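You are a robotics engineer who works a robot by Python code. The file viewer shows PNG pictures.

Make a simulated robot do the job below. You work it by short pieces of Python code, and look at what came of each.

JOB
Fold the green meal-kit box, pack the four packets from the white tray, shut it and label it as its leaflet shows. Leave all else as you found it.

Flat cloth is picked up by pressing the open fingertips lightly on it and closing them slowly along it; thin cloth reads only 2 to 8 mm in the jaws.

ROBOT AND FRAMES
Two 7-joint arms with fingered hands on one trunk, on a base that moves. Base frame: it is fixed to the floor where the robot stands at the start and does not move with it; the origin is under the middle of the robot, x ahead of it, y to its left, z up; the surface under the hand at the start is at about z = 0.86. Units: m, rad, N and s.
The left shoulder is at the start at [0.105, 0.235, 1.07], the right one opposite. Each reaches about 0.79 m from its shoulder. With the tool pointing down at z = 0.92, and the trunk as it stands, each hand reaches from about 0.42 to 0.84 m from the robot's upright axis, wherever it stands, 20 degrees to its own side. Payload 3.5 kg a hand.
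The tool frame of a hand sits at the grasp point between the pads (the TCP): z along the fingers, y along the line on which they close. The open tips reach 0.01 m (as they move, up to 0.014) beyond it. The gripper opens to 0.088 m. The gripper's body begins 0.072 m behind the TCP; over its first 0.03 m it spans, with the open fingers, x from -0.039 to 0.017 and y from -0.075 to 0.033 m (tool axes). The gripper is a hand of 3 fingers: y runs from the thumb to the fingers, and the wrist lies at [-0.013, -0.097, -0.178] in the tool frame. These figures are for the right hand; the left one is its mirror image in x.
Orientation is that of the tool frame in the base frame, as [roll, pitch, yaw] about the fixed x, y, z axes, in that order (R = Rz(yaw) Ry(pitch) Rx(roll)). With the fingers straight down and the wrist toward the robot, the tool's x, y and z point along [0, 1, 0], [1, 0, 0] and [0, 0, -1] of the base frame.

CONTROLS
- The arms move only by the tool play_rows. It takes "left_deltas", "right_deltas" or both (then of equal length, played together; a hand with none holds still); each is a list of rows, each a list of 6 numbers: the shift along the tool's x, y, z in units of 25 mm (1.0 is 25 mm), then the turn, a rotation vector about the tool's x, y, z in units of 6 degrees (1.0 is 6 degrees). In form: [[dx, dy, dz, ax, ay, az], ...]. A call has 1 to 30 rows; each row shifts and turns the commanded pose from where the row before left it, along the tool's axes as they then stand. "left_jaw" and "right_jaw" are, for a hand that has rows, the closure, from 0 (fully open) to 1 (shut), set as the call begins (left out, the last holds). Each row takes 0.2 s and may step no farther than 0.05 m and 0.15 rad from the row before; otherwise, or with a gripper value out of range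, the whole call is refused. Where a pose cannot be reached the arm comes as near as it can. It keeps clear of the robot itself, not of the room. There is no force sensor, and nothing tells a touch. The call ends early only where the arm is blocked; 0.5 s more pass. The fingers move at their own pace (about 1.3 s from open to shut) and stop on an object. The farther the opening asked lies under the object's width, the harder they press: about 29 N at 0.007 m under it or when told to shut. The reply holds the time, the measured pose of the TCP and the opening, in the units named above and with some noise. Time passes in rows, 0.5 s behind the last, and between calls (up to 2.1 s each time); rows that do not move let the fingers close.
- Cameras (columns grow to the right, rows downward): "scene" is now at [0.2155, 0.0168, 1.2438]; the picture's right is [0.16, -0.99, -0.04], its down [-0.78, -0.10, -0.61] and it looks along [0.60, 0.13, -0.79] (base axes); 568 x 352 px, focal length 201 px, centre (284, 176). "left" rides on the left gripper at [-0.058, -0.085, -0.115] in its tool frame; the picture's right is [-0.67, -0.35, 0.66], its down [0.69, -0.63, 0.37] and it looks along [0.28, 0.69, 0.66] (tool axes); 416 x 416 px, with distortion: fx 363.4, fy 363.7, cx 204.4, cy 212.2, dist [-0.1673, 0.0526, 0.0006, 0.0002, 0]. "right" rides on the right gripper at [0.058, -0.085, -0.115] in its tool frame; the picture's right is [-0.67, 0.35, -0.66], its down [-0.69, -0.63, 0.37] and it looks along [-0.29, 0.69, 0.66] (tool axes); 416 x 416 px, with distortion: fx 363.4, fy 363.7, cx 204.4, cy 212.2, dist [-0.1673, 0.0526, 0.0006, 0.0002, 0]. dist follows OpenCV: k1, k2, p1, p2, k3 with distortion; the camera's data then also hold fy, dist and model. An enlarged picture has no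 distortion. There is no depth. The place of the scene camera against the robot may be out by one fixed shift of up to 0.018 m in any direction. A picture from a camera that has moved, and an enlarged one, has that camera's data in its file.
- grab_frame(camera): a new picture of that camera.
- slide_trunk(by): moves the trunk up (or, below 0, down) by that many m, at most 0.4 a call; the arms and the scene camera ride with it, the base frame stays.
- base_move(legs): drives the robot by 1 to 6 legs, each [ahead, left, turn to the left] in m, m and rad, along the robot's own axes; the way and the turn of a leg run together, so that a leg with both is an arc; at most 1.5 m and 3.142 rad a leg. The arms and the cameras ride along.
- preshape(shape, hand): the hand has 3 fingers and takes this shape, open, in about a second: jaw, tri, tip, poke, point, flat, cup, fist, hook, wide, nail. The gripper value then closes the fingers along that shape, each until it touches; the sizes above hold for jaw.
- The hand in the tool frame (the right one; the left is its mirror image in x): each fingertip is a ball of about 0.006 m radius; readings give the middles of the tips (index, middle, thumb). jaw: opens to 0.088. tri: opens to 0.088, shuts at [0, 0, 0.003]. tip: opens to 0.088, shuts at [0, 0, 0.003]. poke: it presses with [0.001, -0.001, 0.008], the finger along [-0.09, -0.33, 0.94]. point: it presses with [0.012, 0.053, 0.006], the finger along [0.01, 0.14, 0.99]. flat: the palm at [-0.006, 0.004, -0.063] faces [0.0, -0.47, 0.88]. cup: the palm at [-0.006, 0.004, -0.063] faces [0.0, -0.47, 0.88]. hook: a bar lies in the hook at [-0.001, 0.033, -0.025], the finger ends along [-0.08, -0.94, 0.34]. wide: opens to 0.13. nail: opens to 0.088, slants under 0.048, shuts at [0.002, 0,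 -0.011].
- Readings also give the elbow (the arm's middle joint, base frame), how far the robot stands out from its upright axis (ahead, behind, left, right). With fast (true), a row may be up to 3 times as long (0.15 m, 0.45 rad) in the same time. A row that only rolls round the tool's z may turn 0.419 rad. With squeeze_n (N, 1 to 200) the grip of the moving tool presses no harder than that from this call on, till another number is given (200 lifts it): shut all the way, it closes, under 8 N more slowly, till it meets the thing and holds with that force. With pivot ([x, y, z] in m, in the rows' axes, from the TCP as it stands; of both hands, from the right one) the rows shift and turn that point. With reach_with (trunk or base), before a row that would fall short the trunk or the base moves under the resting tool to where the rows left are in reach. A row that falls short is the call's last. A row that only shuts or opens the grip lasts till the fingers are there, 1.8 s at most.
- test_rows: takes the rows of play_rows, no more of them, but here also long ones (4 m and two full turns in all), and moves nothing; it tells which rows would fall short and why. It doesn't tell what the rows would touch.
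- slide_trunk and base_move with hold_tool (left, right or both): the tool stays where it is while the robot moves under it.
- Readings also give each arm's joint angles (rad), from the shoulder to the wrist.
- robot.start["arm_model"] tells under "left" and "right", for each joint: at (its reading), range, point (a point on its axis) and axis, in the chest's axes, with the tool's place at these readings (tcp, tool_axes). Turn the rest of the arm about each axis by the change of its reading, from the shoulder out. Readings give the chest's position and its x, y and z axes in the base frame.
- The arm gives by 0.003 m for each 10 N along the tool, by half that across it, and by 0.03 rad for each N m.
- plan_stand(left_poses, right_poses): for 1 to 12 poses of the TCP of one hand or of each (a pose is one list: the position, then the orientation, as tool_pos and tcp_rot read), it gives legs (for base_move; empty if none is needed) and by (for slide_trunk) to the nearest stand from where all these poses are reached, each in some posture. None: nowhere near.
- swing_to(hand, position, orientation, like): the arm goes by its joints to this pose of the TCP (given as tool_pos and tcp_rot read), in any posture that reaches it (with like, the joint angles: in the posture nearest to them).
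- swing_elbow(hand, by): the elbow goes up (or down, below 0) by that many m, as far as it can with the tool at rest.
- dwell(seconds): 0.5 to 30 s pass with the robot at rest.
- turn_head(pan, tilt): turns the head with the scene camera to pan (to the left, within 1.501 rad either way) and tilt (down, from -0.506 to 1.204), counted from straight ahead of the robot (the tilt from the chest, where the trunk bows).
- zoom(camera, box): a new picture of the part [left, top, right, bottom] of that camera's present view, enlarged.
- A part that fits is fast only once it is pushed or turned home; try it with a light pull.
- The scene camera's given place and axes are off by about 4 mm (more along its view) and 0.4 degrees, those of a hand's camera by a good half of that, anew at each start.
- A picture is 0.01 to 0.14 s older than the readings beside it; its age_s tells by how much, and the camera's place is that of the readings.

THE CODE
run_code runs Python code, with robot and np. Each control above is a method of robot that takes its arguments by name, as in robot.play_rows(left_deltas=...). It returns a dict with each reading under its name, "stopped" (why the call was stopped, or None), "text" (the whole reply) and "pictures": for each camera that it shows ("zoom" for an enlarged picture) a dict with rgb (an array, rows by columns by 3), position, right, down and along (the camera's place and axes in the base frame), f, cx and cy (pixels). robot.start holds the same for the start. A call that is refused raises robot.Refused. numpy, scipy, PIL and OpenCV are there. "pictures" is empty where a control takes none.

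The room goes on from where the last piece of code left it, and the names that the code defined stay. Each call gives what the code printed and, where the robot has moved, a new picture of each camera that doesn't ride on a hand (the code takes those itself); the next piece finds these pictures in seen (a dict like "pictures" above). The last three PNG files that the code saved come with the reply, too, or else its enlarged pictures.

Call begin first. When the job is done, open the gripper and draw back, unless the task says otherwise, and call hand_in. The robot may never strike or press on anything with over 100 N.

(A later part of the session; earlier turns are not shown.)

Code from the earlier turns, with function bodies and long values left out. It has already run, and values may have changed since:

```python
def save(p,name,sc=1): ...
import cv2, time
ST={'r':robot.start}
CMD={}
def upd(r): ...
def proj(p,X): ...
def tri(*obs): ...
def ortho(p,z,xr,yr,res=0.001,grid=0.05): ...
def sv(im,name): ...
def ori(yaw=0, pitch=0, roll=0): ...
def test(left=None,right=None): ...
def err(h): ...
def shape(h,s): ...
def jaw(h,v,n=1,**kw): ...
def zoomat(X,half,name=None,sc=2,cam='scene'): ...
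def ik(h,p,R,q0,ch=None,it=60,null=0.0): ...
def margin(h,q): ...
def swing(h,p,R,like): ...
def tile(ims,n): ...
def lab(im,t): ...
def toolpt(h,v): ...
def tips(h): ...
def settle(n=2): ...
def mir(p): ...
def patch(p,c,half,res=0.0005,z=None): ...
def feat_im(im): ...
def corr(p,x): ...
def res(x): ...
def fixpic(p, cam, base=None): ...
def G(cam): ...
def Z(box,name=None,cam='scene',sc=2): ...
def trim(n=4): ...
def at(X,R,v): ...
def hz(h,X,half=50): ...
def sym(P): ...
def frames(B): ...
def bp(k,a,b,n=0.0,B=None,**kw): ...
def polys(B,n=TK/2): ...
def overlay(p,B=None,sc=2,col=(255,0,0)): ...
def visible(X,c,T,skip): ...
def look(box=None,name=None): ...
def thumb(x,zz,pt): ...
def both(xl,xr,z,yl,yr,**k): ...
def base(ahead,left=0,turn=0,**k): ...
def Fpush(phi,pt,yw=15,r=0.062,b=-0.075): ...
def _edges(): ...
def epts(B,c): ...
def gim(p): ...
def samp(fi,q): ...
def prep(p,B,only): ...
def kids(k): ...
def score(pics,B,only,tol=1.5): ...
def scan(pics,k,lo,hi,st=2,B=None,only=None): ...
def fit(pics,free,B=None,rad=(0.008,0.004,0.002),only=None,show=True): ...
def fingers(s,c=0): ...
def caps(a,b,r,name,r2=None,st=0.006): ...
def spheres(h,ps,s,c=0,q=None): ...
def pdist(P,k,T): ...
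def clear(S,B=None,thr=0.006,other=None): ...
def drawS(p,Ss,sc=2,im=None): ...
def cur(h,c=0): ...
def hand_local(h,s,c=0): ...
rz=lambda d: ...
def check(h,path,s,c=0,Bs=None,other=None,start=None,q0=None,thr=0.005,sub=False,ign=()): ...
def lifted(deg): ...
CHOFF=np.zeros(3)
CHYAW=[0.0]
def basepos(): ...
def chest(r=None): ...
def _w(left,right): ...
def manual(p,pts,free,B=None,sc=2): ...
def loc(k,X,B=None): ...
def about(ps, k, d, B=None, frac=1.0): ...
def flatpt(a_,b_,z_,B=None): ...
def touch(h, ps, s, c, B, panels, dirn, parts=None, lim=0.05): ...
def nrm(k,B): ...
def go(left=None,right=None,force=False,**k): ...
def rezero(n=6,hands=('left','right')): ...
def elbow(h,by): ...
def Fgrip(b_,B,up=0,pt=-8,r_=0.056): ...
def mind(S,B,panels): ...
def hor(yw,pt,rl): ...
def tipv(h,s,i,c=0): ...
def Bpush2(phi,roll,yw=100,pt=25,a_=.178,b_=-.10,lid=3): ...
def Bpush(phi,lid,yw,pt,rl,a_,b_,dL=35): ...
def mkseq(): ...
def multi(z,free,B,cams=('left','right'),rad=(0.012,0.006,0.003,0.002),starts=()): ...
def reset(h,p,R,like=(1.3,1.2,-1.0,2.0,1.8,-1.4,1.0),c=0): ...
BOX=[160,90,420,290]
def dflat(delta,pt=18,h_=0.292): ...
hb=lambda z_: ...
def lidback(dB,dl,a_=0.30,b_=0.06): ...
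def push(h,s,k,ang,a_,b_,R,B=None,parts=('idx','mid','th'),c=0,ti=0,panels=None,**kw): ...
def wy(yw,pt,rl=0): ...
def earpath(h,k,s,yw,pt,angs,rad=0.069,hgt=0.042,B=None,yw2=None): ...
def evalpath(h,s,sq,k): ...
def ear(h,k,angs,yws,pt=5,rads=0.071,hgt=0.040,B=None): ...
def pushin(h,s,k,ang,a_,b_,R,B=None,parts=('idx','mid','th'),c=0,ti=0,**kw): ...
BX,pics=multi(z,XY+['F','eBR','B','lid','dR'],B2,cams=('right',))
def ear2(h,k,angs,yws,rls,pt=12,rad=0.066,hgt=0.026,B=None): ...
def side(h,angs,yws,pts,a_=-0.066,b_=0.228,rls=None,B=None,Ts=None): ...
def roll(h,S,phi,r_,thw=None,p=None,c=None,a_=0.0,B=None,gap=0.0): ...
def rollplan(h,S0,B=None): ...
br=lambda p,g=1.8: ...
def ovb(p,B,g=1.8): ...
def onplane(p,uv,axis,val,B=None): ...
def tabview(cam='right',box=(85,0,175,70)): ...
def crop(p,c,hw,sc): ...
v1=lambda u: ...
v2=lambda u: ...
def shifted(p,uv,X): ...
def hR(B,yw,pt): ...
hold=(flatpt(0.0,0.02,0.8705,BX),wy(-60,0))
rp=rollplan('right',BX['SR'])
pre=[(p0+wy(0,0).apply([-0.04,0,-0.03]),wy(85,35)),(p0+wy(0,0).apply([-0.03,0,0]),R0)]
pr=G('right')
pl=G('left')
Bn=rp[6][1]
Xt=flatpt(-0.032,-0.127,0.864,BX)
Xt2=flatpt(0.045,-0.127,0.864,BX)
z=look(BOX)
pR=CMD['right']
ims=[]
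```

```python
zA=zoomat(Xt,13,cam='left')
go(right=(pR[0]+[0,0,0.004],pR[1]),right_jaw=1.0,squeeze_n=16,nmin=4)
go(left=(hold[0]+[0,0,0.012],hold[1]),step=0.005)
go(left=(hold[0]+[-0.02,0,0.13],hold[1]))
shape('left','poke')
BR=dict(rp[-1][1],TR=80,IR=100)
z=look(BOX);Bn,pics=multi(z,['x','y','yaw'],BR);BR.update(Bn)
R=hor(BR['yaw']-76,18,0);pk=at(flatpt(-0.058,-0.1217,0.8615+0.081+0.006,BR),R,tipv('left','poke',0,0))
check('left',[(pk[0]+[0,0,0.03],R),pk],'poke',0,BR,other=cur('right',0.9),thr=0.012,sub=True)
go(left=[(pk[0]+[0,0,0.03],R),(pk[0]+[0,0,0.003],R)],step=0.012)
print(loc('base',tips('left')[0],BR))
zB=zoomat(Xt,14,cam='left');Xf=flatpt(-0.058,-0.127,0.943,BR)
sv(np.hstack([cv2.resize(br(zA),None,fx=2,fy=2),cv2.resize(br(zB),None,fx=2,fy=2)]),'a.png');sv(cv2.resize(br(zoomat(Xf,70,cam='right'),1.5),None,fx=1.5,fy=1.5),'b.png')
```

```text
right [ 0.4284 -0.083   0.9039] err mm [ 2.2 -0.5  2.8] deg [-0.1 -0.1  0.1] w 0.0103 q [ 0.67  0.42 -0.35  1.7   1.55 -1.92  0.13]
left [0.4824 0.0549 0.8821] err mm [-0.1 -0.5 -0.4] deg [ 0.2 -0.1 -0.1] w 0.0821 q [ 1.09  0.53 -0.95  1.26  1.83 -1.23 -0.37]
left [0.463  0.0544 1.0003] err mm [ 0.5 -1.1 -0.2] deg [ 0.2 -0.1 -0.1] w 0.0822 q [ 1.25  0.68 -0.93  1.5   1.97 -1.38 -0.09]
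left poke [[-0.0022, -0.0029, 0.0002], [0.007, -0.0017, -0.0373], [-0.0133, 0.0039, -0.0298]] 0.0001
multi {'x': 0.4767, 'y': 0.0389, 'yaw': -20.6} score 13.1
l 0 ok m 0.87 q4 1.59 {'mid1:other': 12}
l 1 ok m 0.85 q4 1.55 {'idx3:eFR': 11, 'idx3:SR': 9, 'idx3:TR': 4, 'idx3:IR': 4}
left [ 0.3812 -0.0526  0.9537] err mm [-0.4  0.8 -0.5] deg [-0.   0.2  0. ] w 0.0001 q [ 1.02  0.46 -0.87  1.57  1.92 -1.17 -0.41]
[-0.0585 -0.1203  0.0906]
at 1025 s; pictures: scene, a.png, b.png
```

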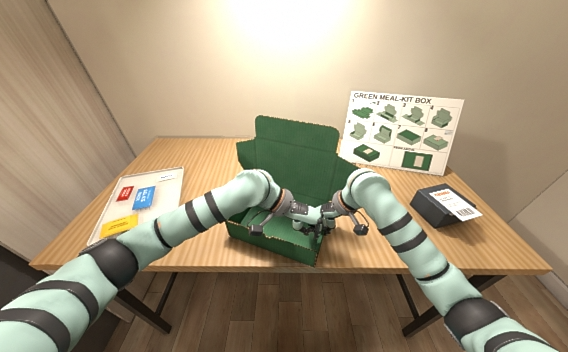

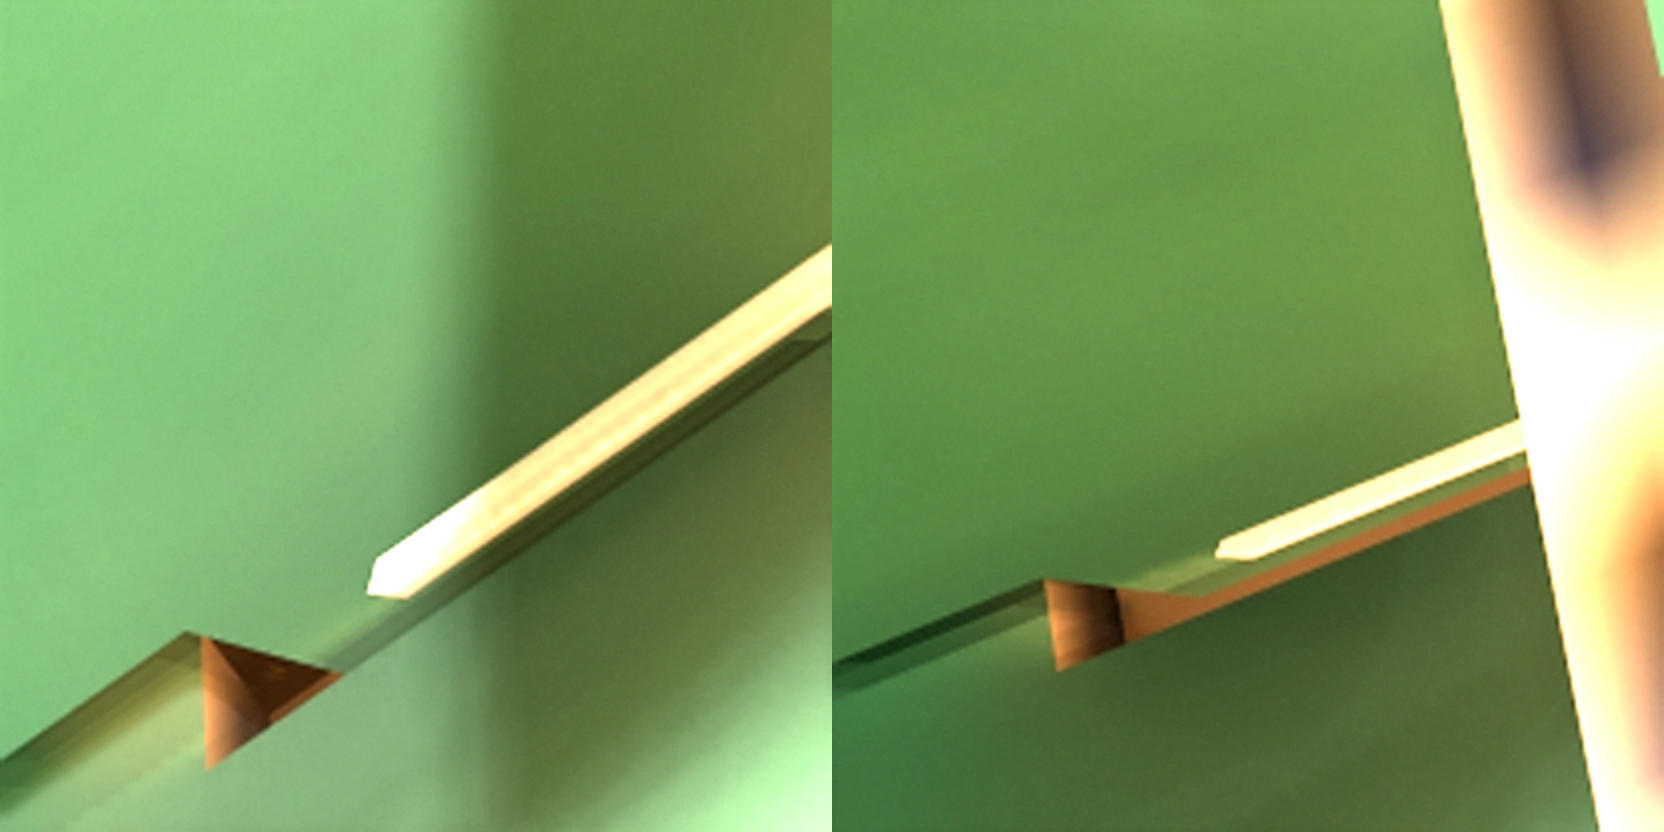

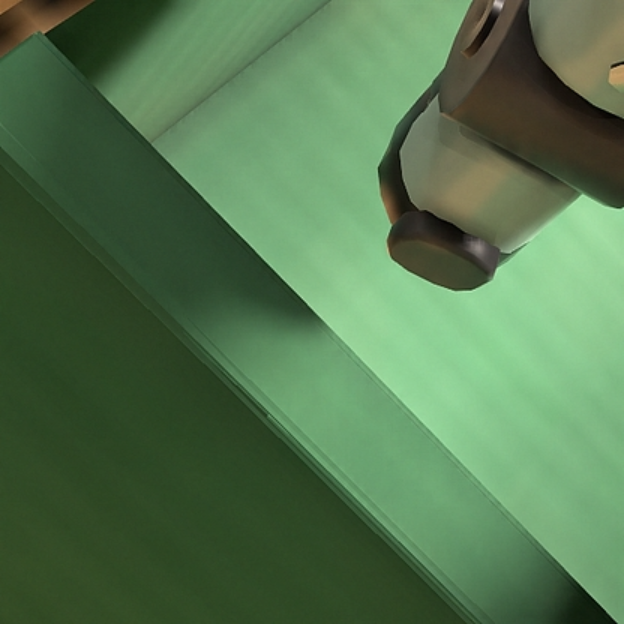

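```python
ref=flatpt(-0.028,-0.125,0.863,BX)
q1=shifted(zA,v2((207,770)),ref);q2=shifted(zB,v2((225,670)),ref)
for nm,a,b in (('bead',(367,593),(382,555)),('Icorner',(187,632),(213,579))):
    X,e=tri((q1,v2(a)),(q2,v2(b)));print(nm,(loc('base',X)*1000).round(1),e)
ims=[]
for c in (0.78,0.6):
    go(right=(None,None),right_jaw=c,squeeze_n=30,nmin=4);ims.append(br(zoomat(Xt,14,cam='left')))
sv(cv2.resize(np.hstack(ims),None,fx=2,fy=2),'a.png')
```

```text
bead [ -32.5 -125.7    2.2] [0.0002, 0.0002]
Icorner [ -29.3 -125.7    3.8] [0.0002, 0.0002]
right [ 0.4267 -0.0812  0.9016] err mm [0.5 1.2 0.5] deg [-0.1 -0.   0.3] w 0.0199 q [ 0.67  0.42 -0.35  1.72  1.55 -1.92  0.14]
right [ 0.4268 -0.0812  0.9015] err mm [0.6 1.3 0.4] deg [-0.1 -0.   0.3] w 0.0351 q [ 0.67  0.42 -0.35  1.72  1.55 -1.92  0.14]
at 1029 s; pictures: scene, a.png
```

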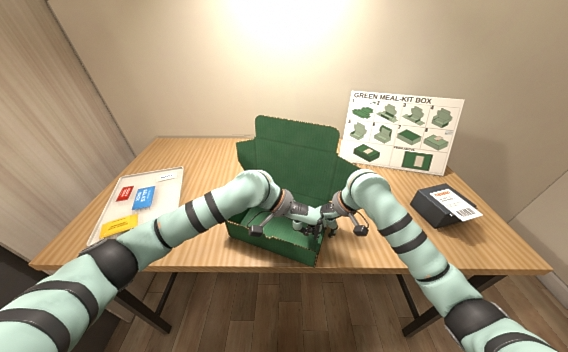

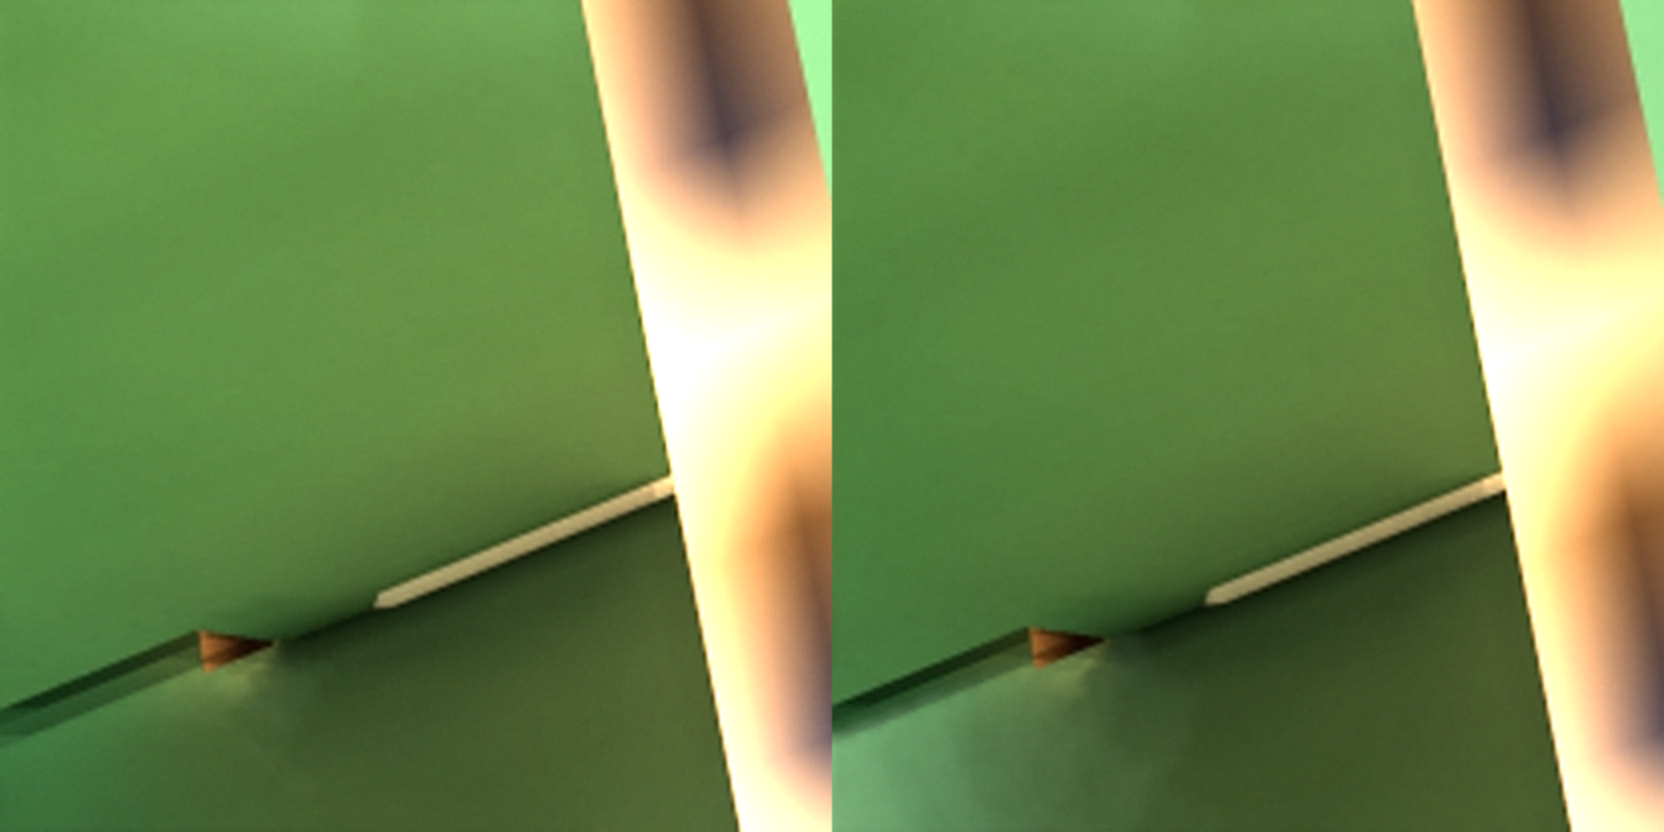

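```python
pr=G('right');pl=G('left');BR.update(TR=86,IR=94)
sv(np.hstack([overlay(pl,BR),overlay(pr,BR)]),'a.png')
zr=zoomat(Xf,70,cam='right');im=cv2.resize(br(zr,1.5),None,fx=2,fy=2)
for b_,col in ((-0.126,(255,0,0)),(-0.135,(0,0,255))):
    uv=proj(zr,np.array([flatpt(a_,b_,0.8615+0.079,BR) for a_ in (-0.084,-0.03)]))*2;cv2.line(im,tuple(uv[0].astype(int)),tuple(uv[1].astype(int)),col,1)
sv(drawS(zr,[tuple(x[np.char.startswith(cur('left')[2],'idx3')] for x in cur('left'))],im=im),'b.png')
```

```text
at 1029 s; pictures: a.png, b.png
```

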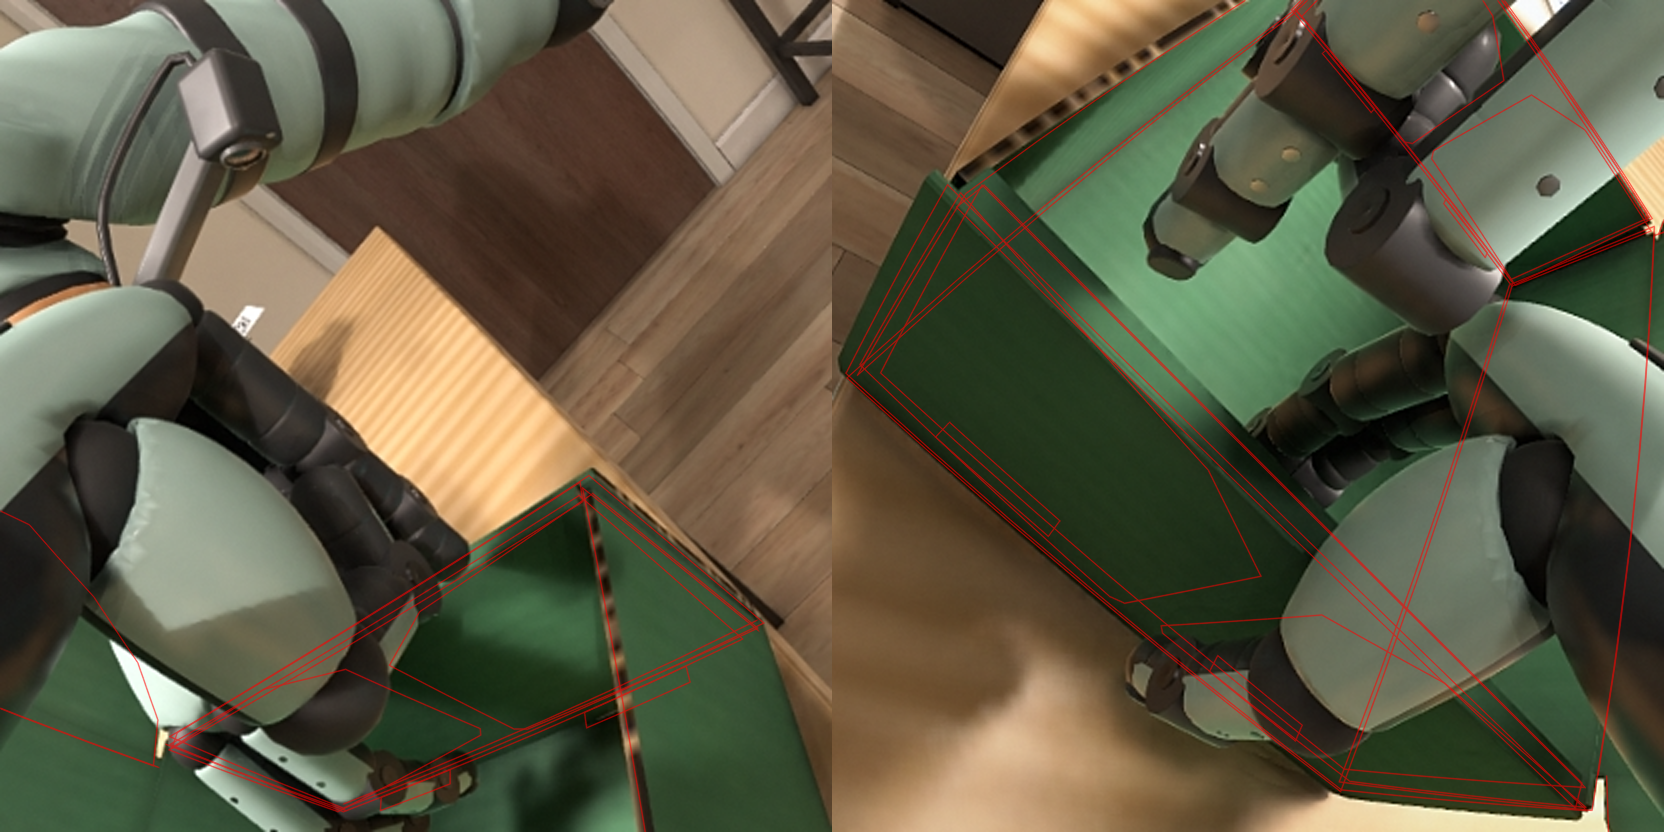

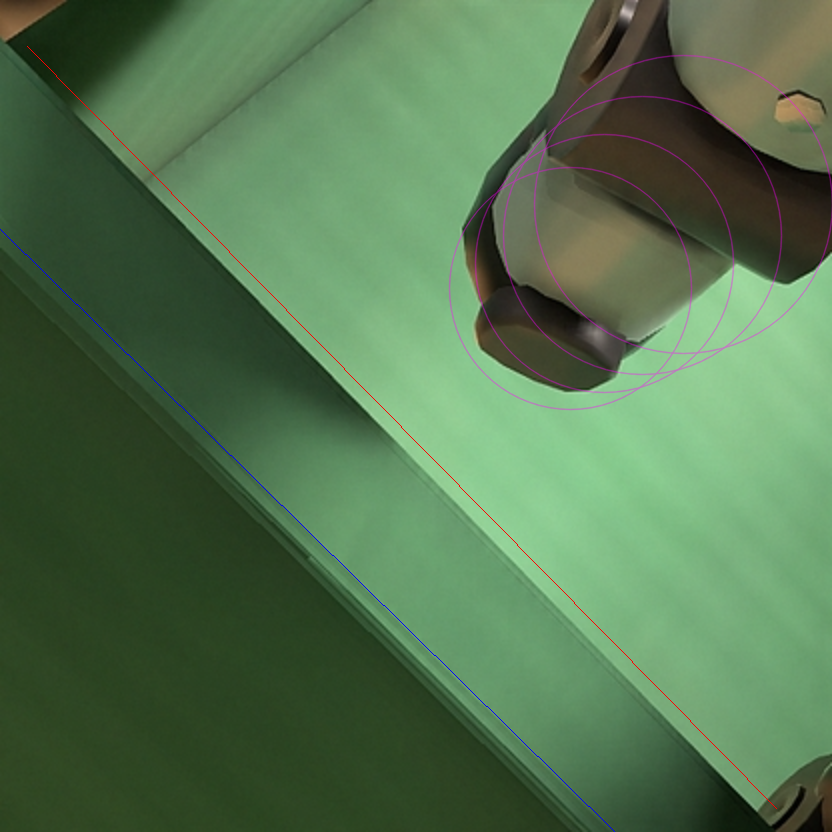

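```python
outw=hor(BR['yaw'],0,0).apply([-1,0,0]);ims=[];ims2=[]
go(left=(pk[0]+[0,0,0.003]+outw*0.004,R),nmin=2)
for dz in (-0.007,-0.012,-0.015,0.004):
    go(left=(pk[0]+[0,0,dz]+outw*0.004,R),step=0.003,nmin=4)
    zB=zoomat(Xt,14,cam='left');ims.append(br(zB));ims2.append(br(zoomat(Xf,60,cam='right'),1.5))
sv(np.vstack([np.hstack(ims),np.hstack(ims2)]),'a.png')
```

```text
left [ 0.3801 -0.0565  0.9532] err mm [-0.1  0.7 -1. ] deg [-0.   0.2  0. ] w 0.0001 q [ 1.02  0.45 -0.88  1.58  1.9  -1.16 -0.4 ]
left [ 0.3802 -0.0588  0.9457] err mm [-0.  -1.6  1.5] deg [-0.1  0.   0. ] w 0.0001 q [ 1.01  0.44 -0.88  1.56  1.9  -1.15 -0.42]
left [ 0.3811 -0.058   0.9454] err mm [ 1.  -0.8  6.2] deg [-0.5  0.1  0.2] w 0.0001 q [ 1.    0.44 -0.88  1.55  1.9  -1.15 -0.43]
left [ 0.3803 -0.0571  0.9447] err mm [0.1 0.1 8.5] deg [-0.6  0.2  0. ] w 0.0001 q [ 1.    0.44 -0.87  1.55  1.91 -1.15 -0.44]
left [ 0.3815 -0.0567  0.9539] err mm [ 1.3  0.5 -1.3] deg [-0.  0.  0.] w 0.0001 q [ 1.02  0.45 -0.88  1.57  1.9  -1.16 -0.4 ]
at 1035 s; pictures: scene, a.png
```

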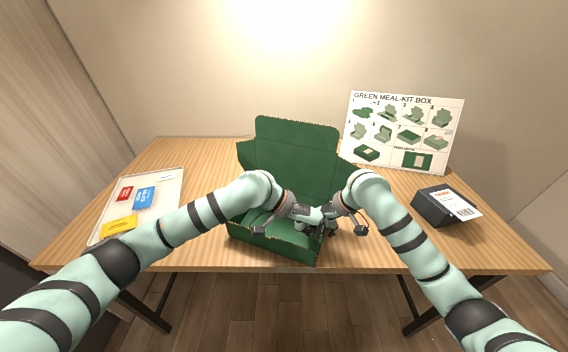

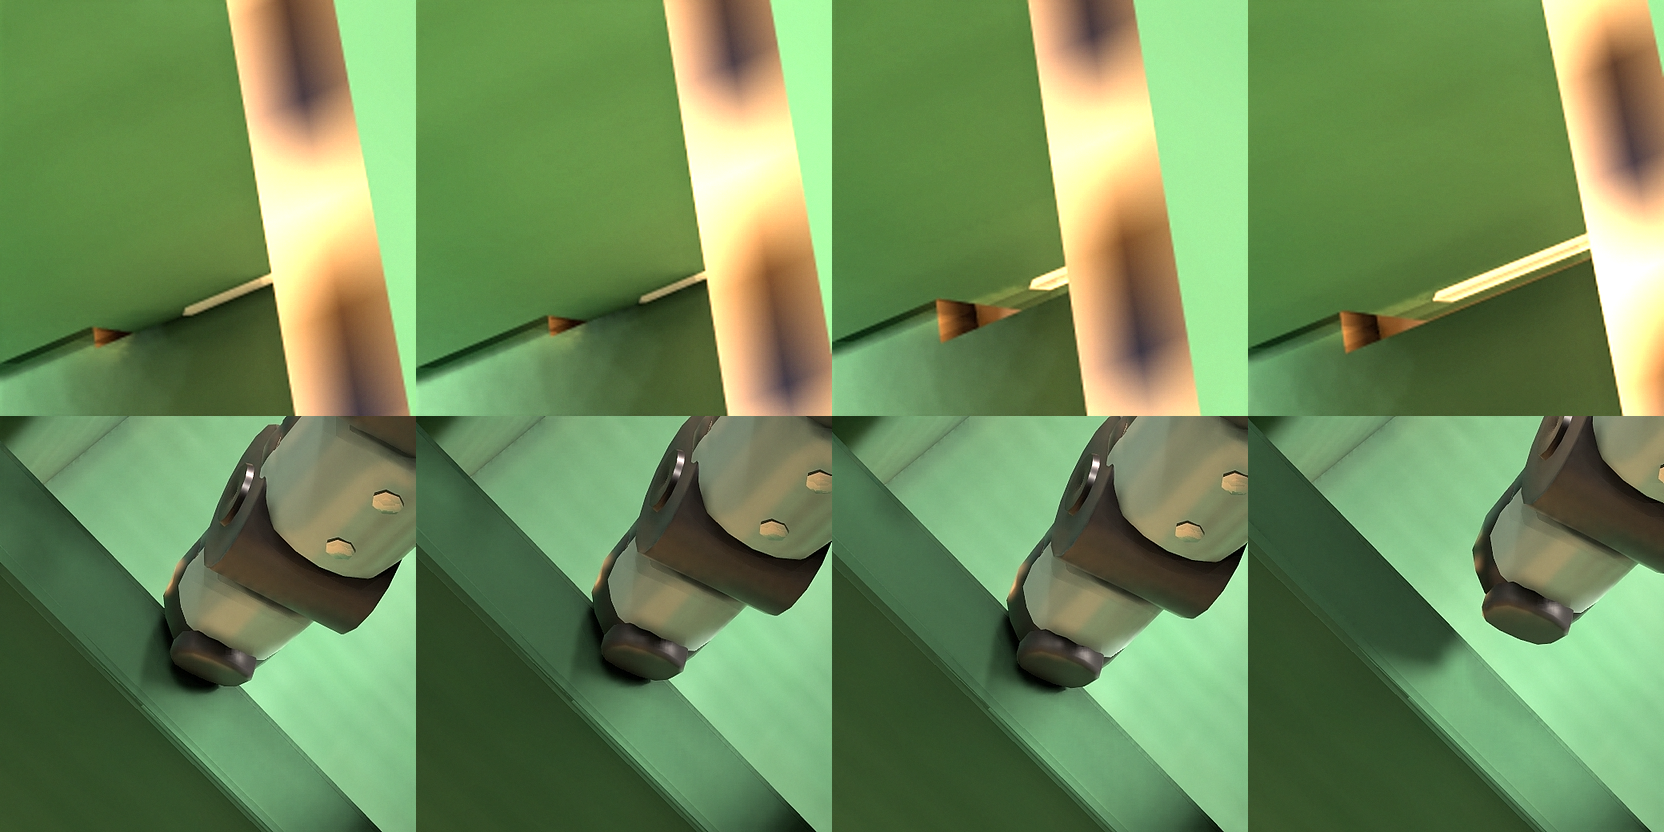

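```python
go(right=(CMD['right'][0]+[0,0,0.08],None),left=(pk[0]+[0,0,0.04]-outw*0.05,R),step=0.012)
go(right=(np.array([0.30,-0.25,1.05]),ori(45,5)),left=(np.array([0.40,0.22,1.06]),ori(-45,5)),step=0.018)
shape('left','jaw')
BX.update(SR=90,TR=89,IR=91,TL=89,IL=91,eFR=90,eBR=90,F=90,B=88,lid=-3)
z=look(BOX);Bn,pics=multi(z,['x','y','yaw','lid'],BX);BX.update(Bn);sv(overlay(z),'a.png')
upd(robot.turn_head(pan=0.65,tilt=0.6))
p=G('scene');zt=zoomat([0.595,0.535,0.87],52,'b.png')
sv(ortho(zt,0.87,(0.38,0.82),(0.33,0.74),res=0.0005),'c.png')
```

```text
left [ 0.3999 -0.0067  0.9913] err mm [ 0.8 -0.1  0.1] deg [-0.  0.  0.] w 0.0001 q [ 1.05  0.58 -0.81  1.61  2.06 -1.25 -0.41]
right [ 0.4281 -0.0813  0.9818] err mm [2.  1.2 0.7] deg [-0.  -0.1  0.1] w 0.0351 q [ 0.82  0.52 -0.36  1.8   1.78 -2.07  0.38]
left [0.4004 0.2203 1.0592] err mm [ 0.4  0.3 -0.8] deg [-0.1 -0.3 -0.4] w 0.0001 q [ 0.95  1.35 -0.69  2.14  1.75 -1.14  0.54]
right [ 0.3013 -0.2496  1.0509] err mm [1.3 0.4 0.9] deg [-0.1 -0.2 -0.2] w 0.0351 q [ 0.21  0.93  0.34  2.39  2.05 -1.95  0.6 ]
left jaw [[-0.0046, 0.048, 0.0029], [0.0084, 0.046, 0.0053], [0.0001, -0.0472, 0.0023]] 0.0807
multi {'x': 0.4756, 'y': 0.0365, 'yaw': -21.2, 'lid': -3.3} score 17.5
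at 1042 s; pictures: scene, a.png, b.png, c.png
```

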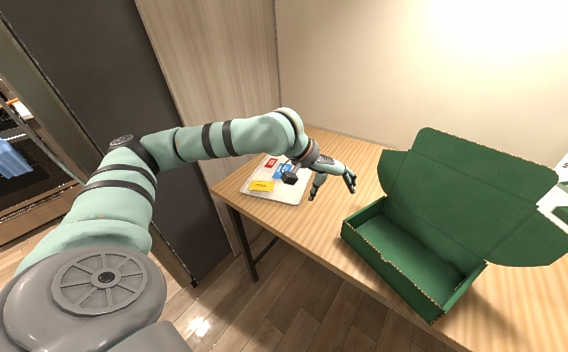

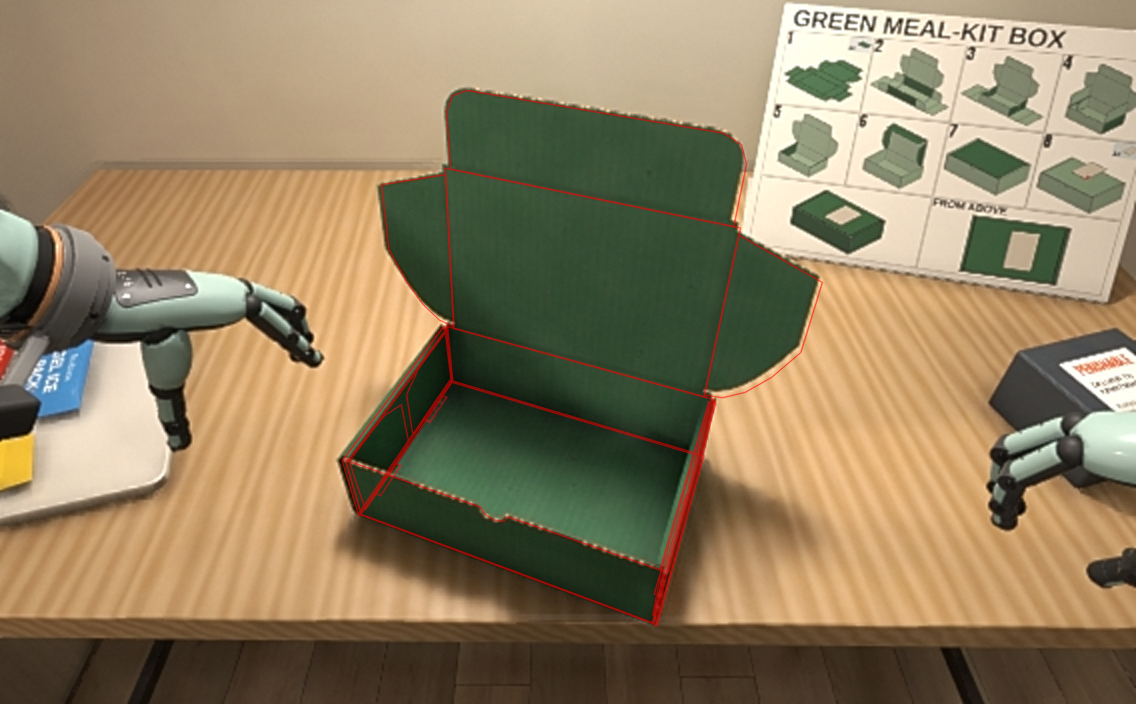

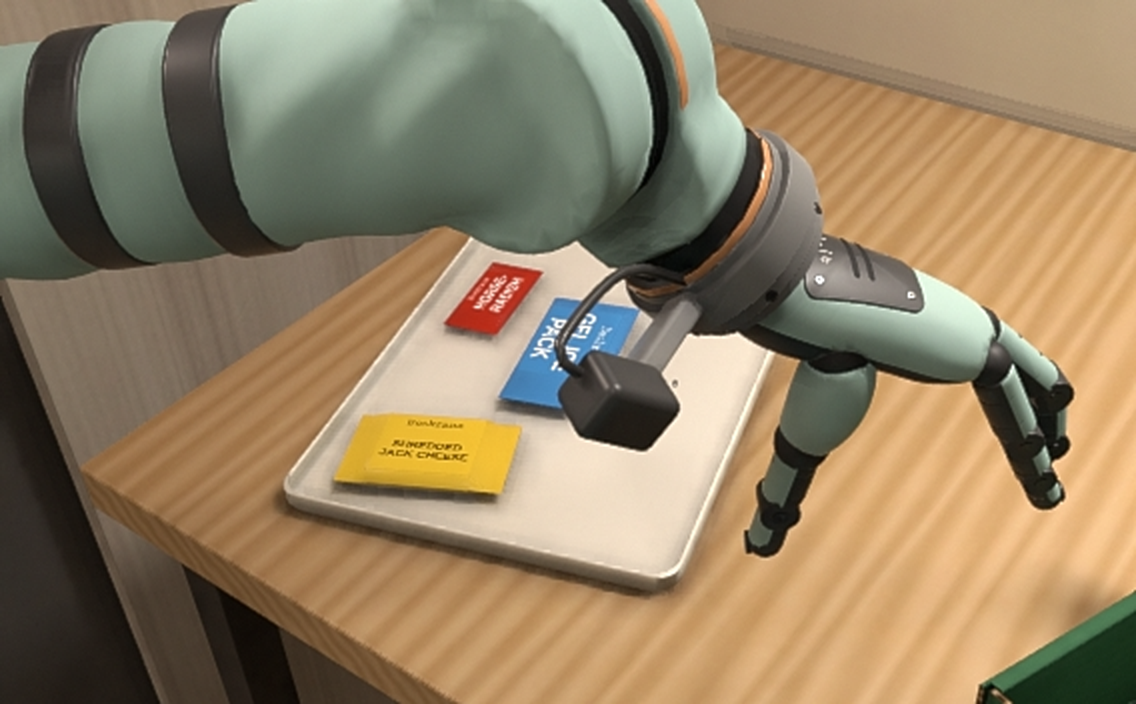

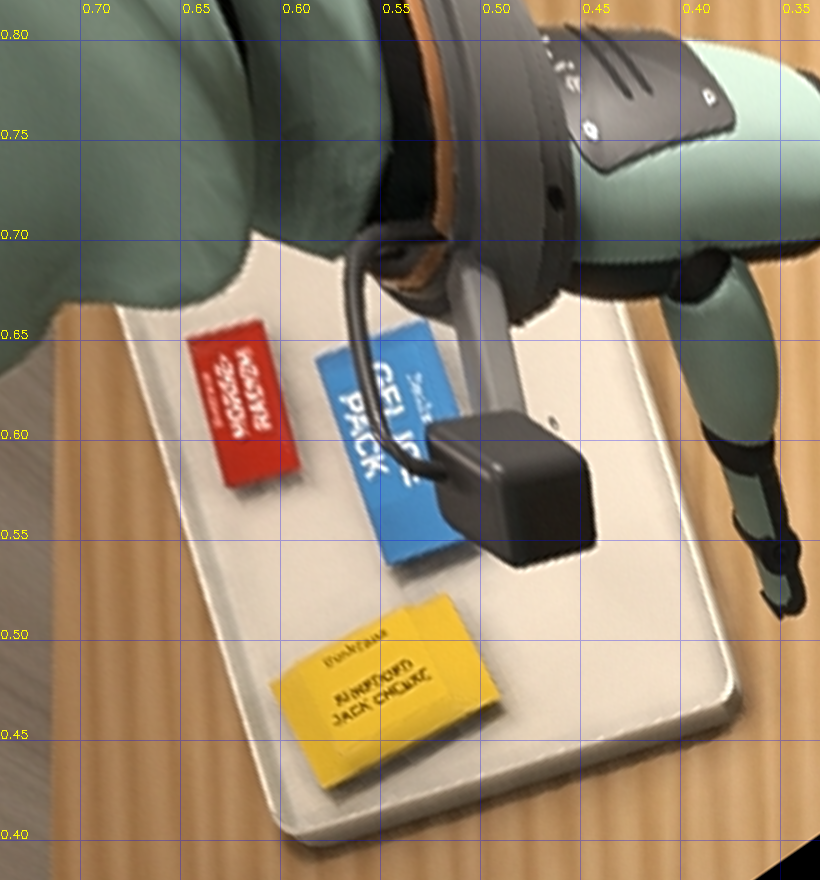

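```python
upd(robot.turn_head(pan=0,tilt=0.6))
jaw('right',0.4);jaw('left',0.4)
go(right=(np.array([0.36,-0.18,1.05]),ori(25,0)))
base(-0.06)
z=look([170,90,420,280]);Bn,pics=multi(z,['x','y','yaw'],BX);BX.update(Bn)
Bt=dict(BX,x=0.495,y=0.04,yaw=0)
Bs=[{k:BX[k]+(Bt[k]-BX[k])*t for k in BX} for t in np.linspace(0,1,4)]
pl_=[Fgrip(0.098,BX,0.08),Fgrip(0.098,BX)]+[Fgrip(0.098,B) for B in Bs[1:]]
pr_=[Fgrip(-0.098,BX,0.08),Fgrip(-0.098,BX)]+[Fgrip(-0.098,B) for B in Bs[1:]]
check('left',pl_,'jaw',0.4,[BX]+Bs,other=cur('right',0.4),sub=False);check('right',pr_,'jaw',0.4,[BX]+Bs,other=[spheres('left',p,'jaw',0.4) for p in pl_],sub=False)
print(test(left=pl_,right=pr_))
```

```text
right jaw 0.4 [[0.0055, 0.032, 0.0034], [-0.0083, 0.0313, 0.0028], [0.0007, -0.0328, 0.0021]] 0.0499
left jaw 0.4 [[-0.0044, 0.0333, 0.0036], [0.0102, 0.0335, 0.0029], [0.0004, -0.0316, 0.0025]] 0.0533
right [ 0.361  -0.1805  1.0519] err mm [ 1.  -0.5  1.9] deg [-0.3 -0.2  0.1] w 0.0505 q [ 0.65  0.98 -0.21  2.35  1.72 -2.02  1.25]
base at [-0.1078  0.0285] 0.003 None
multi {'x': 0.4765, 'y': 0.0375, 'yaw': -21.3} score 16.0
l 0 ok m 0.82 q4 1.69 {}
l 1 ok m 0.88 q4 1.63 {}
l 2 ok m 0.83 q4 1.68 {}
l 3 ok m 0.80 q4 1.72 {}
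l 4 ok m 0.78 q4 1.74 {}
r 0 ok m 0.40 q4 1.85 {}
r 1 ok m 0.56 q4 1.78 {}
r 2 ok m 0.73 q4 1.78 {}
r 3 ok m 0.76 q4 1.75 {}
r 4 ok m 0.81 q4 1.70 {}
every row is in reach
left fingertips at the last pose, as now bent (base frame): [[0.591, 0.188, 0.909], [0.595, 0.201, 0.91], [0.531, 0.212, 0.919]]
right fingertips at the last pose, as now bent (base frame): [[0.536, 0.01, 0.91], [0.532, -0.003, 0.91], [0.473, 0.024, 0.92]]
at 1050 s; pictures: scene, 1429_zoom.png
```

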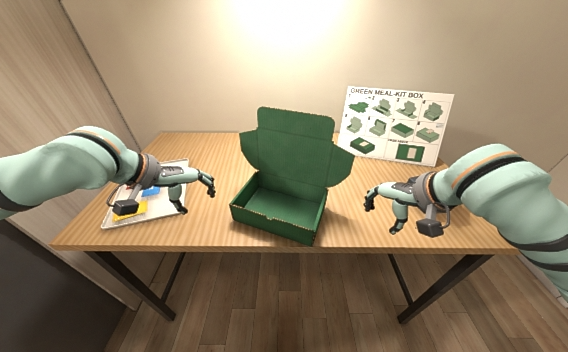

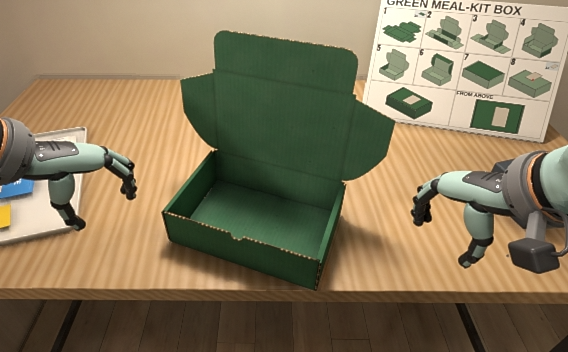

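```python
go(left=pl_[0],step=0.015);go(right=[(pr_[0][0]+[0,-0.02,0.03],pr_[0][1]),pr_[0]],step=0.015)
go(left=pl_[1],right=pr_[1],step=0.012)
r=go(left=(None,None),right=(None,None),left_jaw=1,right_jaw=1,squeeze_n=12,nmin=7)
go(left=[Fgrip(0.098,B,0.001) for B in Bs[1:]],right=[Fgrip(-0.098,B,0.001) for B in Bs[1:]],step=0.006,rstep=0.04)
go(left=Fgrip(0.098,Bt),right=Fgrip(-0.098,Bt),quiet=True)
go(left=(None,None),right=(None,None),left_jaw=0.4,right_jaw=0.4,squeeze_n=30,nmin=5,quiet=True)
go(left=Fgrip(0.098,Bt,0.085),right=Fgrip(-0.098,Bt,0.085),step=0.012)
go(right=[(np.array([0.33,-0.14,1.05]),ori(15,0)),(np.array([0.25,-0.24,0.98]),ori(60,25))],left=(np.array([0.38,0.27,1.05]),ori(-20,0)),step=0.02)
z=look([170,90,420,280]);Bn,pics=multi(z,['x','y','yaw','lid'],Bt);BX.update(Bn)
sv(overlay(z,Bn),'a.png');lf2=Z([335,85,455,165],'b.png',sc=2.6)
```

```text
left [0.4325 0.1593 0.9974] err mm [ 0.6 -0.7 -0.1] deg [ 0.3  0.  -0.1] w 0.0532 q [ 1.26  0.9  -1.02  1.71  1.56 -1.5   1.12]
right [ 0.36   -0.0232  0.9963] err mm [-0.7 -0.7 -1.2] deg [-0.1  0.1  0.1] w 0.0505 q [ 1.34  0.61 -1.09  1.87  1.76 -2.33  2.61]
left [0.4324 0.1613 0.9179] err mm [0.5 1.3 0.4] deg [ 0.1  0.1 -0.1] w 0.0532 q [ 1.12  0.83 -1.05  1.65  1.36 -1.36  1.06]
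right [ 0.3604 -0.0226  0.9186] err mm [-0.3 -0.1  1.1] deg [-0.1  0.1  0.1] w 0.0505 q [ 1.16  0.55 -1.12  1.81  1.46 -2.2   2.48]
left [0.4327 0.1618 0.9179] err mm [0.7 1.8 0.4] deg [ 0.2 -0.1 -0.1] w 0.0002 q [ 1.12  0.83 -1.05  1.65  1.36 -1.36  1.06]
right [ 0.3597 -0.0234  0.9175] err mm [-1.  -0.8 -0. ] deg [-0.1  0.1  0. ] w 0.0 q [ 1.16  0.55 -1.12  1.81  1.46 -2.2   2.49]
left [0.4104 0.1387 0.9186] err mm [1.4 0.7 0.1] deg [-0.2 -0.2 -0.2] w 0.0002 q [ 1.15  0.78 -1.12  1.76  1.29 -1.64  1.71]
right [ 0.4078 -0.0593  0.9192] err mm [-1.2 -1.3  0.7] deg [-0.1 -0.2 -0.2] w 0.0 q [ 1.09  0.66 -1.01  1.74  1.27 -1.78  1.74]
left [0.408  0.1388 1.0025] err mm [-1.   0.8 -0. ] deg [-0.2 -0.2 -0.2] w 0.0522 q [ 1.3   0.84 -1.06  1.83  1.53 -1.78  1.76]
right [ 0.4088 -0.0574  1.0036] err mm [-0.2  0.6  1.1] deg [-0.1 -0.  -0. ] w 0.0511 q [ 1.25  0.72 -0.96  1.79  1.52 -1.95  1.83]
left [0.3792 0.2699 1.0489] err mm [-0.8 -0.1 -1.1] deg [-0.  -0.   0.3] w 0.0522 q [ 1.02  1.34 -0.76  2.05  1.6  -1.35  1.02]
right [ 0.2489 -0.24    0.9773] err mm [-1.1  0.  -2.7] deg [-0.1  0.1 -0.1] w 0.0513 q [-0.17  1.22  0.1   2.18  2.17 -0.89 -0.62]
multi {'x': 0.4894, 'y': 0.0404, 'yaw': -1.4, 'lid': -3.8} score 18.4
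at 1077 s; pictures: scene, a.png, b.png
```

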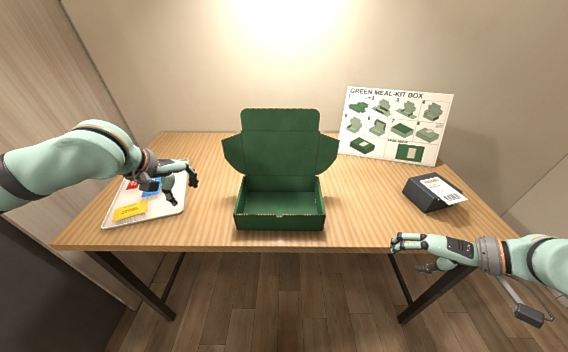

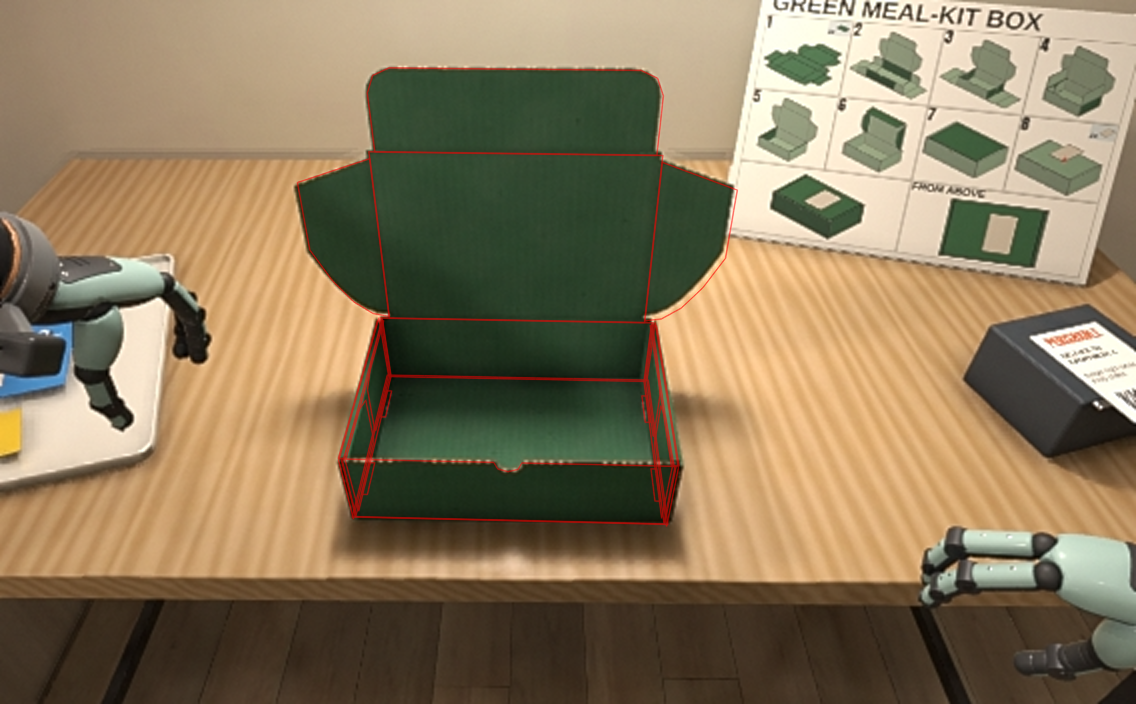

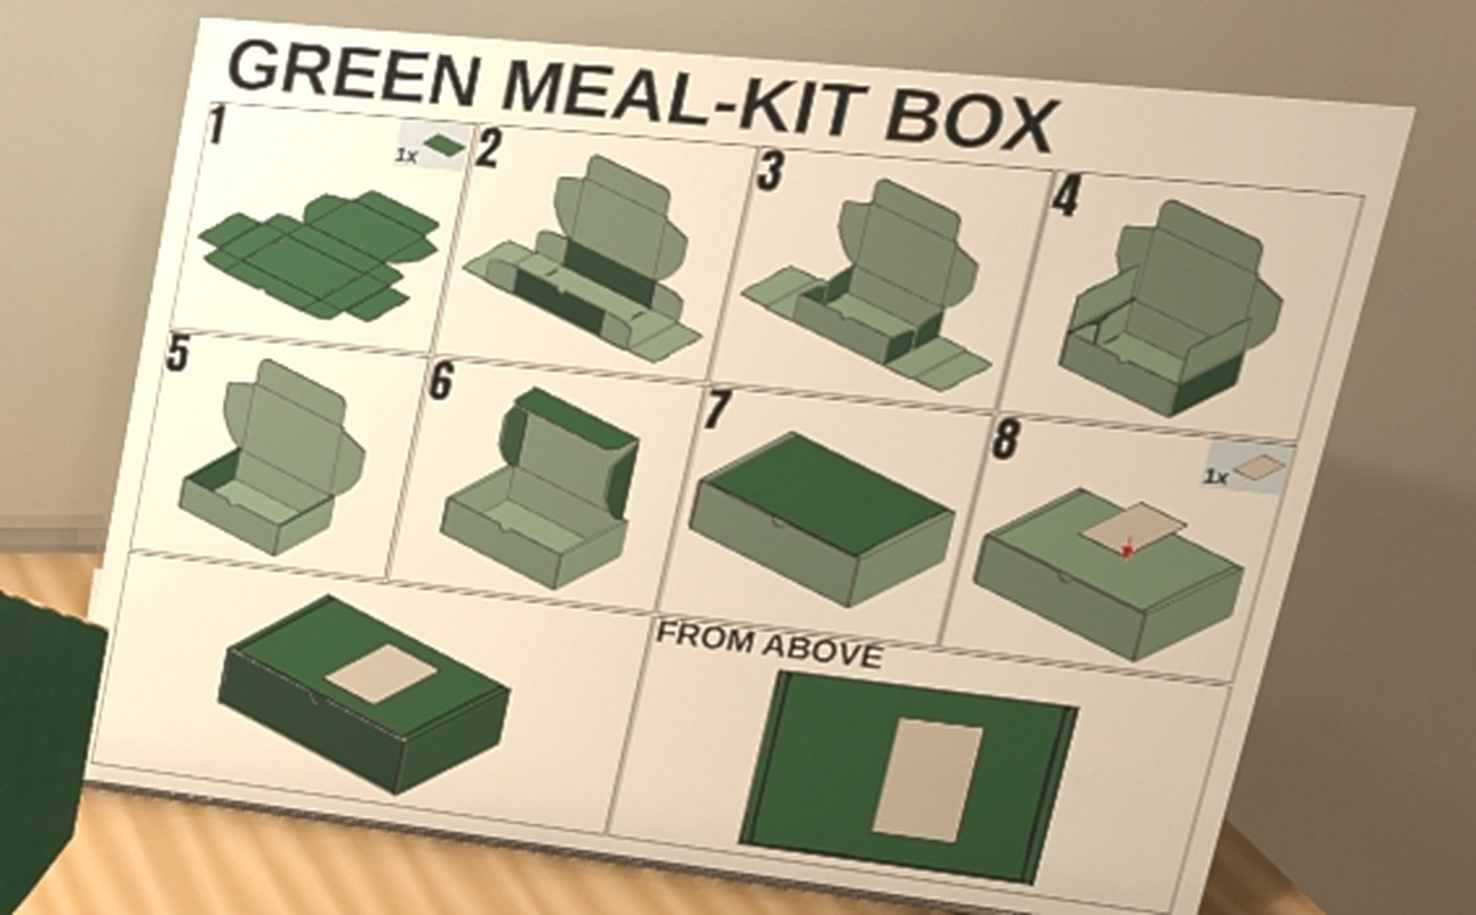

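```python
go(right=(np.array([0.17,-0.33,0.93]),ori(60,35)),step=0.02)
upd(robot.turn_head(pan=0.9,tilt=0.55));p=G('scene');save(p,'a.png',2);pcab=p
print({k:v for k,v in ST['r'].items() if 'stands' in k or 'ahead' in k or 'out' in k})
print(basepos())
P_=[(np.array([0.475,0.548,0.875]),ori(27,0)),(np.array([0.598,0.539,0.875]),ori(-71,0)),(np.array([0.618,0.618,0.875]),ori(-75,0)),(np.array([0.72,0.50,0.875]),ori(25,0)),(flatpt(0,-0.07,0.88,BX),ori(-90,0)),(flatpt(0,-0.07,1.03,BX),ori(-90,0)),(flatpt(0,0.06,0.88,BX),ori(0,0)),(flatpt(0,0.06,1.03,BX),ori(0,0))]
q0=[1.0,0.9,-0.9,1.6,1.7,-1.3,0.5]
for off,yw in (((0.10,0.22,0),0),((0.15,0.22,0),0),((0.15,0.30,0),0),((0.15,0.30,-0.06),0),((0.15,0.3,-0.06),-0.2),((0.15,0.22,-0.06),0)):
    CHOFF[:]=off;CHYAW[0]=yw;out=[]
    for p_,R_ in P_:
        q,e,pts=ik('left',p_,R_,q0,null=0.05);out.append('%.0f/%.2f/%.2f'%(e*1000,margin('left',q),q[3]))
    print(off,yw,out)
CHOFF[:]=0;CHYAW[0]=0
```

```text
right [ 0.1683 -0.332   0.9316] err mm [-1.7 -2.   1.6] deg [ 0.1 -0.1 -0.1] w 0.0513 q [-0.53  0.91  0.4   1.96  2.63 -1.32 -1.1 ]
{'stands out': [0.553, 0.246, 0.564, 0.573]}
(array([-0.1074,  0.0285,  0.    ]), np.float64(0.17188733853924712))
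(0.1, 0.22, 0) 0 ['0/0.57/1.94', '0/0.52/0.56', '49/0.48/0.52', '19/0.08/0.12', '62/0.12/0.43', '30/0.12/0.44', '0/0.37/1.10', '0/0.52/1.27']
(0.15, 0.22, 0) 0 ['0/0.38/2.13', '0/0.76/1.06', '0/0.40/0.43', '0/0.82/0.86', '9/0.00/0.28', '0/0.18/0.59', '0/0.39/1.32', '0/0.55/1.48']
(0.15, 0.3, 0) 0 ['0/0.38/2.13', '0/0.89/1.19', '0/0.73/0.84', '0/0.75/0.78', '123/0.12/0.50', '54/0.13/0.57', '0/0.10/0.83', '0/0.26/1.05']
(0.15, 0.3, -0.06) 0 ['0/0.29/2.23', '0/0.82/1.29', '0/0.66/0.97', '0/0.89/0.93', '90/0.12/0.53', '75/0.00/0.03', '0/0.17/0.97', '0/0.31/1.03']
(0.15, 0.3, -0.06) -0.2 ['0/0.29/2.23', '0/0.82/1.30', '0/0.66/0.98', '0/0.90/0.93', '90/0.12/0.52', '73/0.00/0.03', '0/0.18/0.97', '0/0.31/1.04']
(0.15, 0.22, -0.06) 0 ['0/0.29/2.23', '0/0.69/1.17', '0/0.59/0.67', '0/0.96/0.99', '0/0.07/0.39', '0/0.20/0.55', '0/0.45/1.41', '0/0.60/1.46']
at 1080 s; pictures: scene, a.png
```

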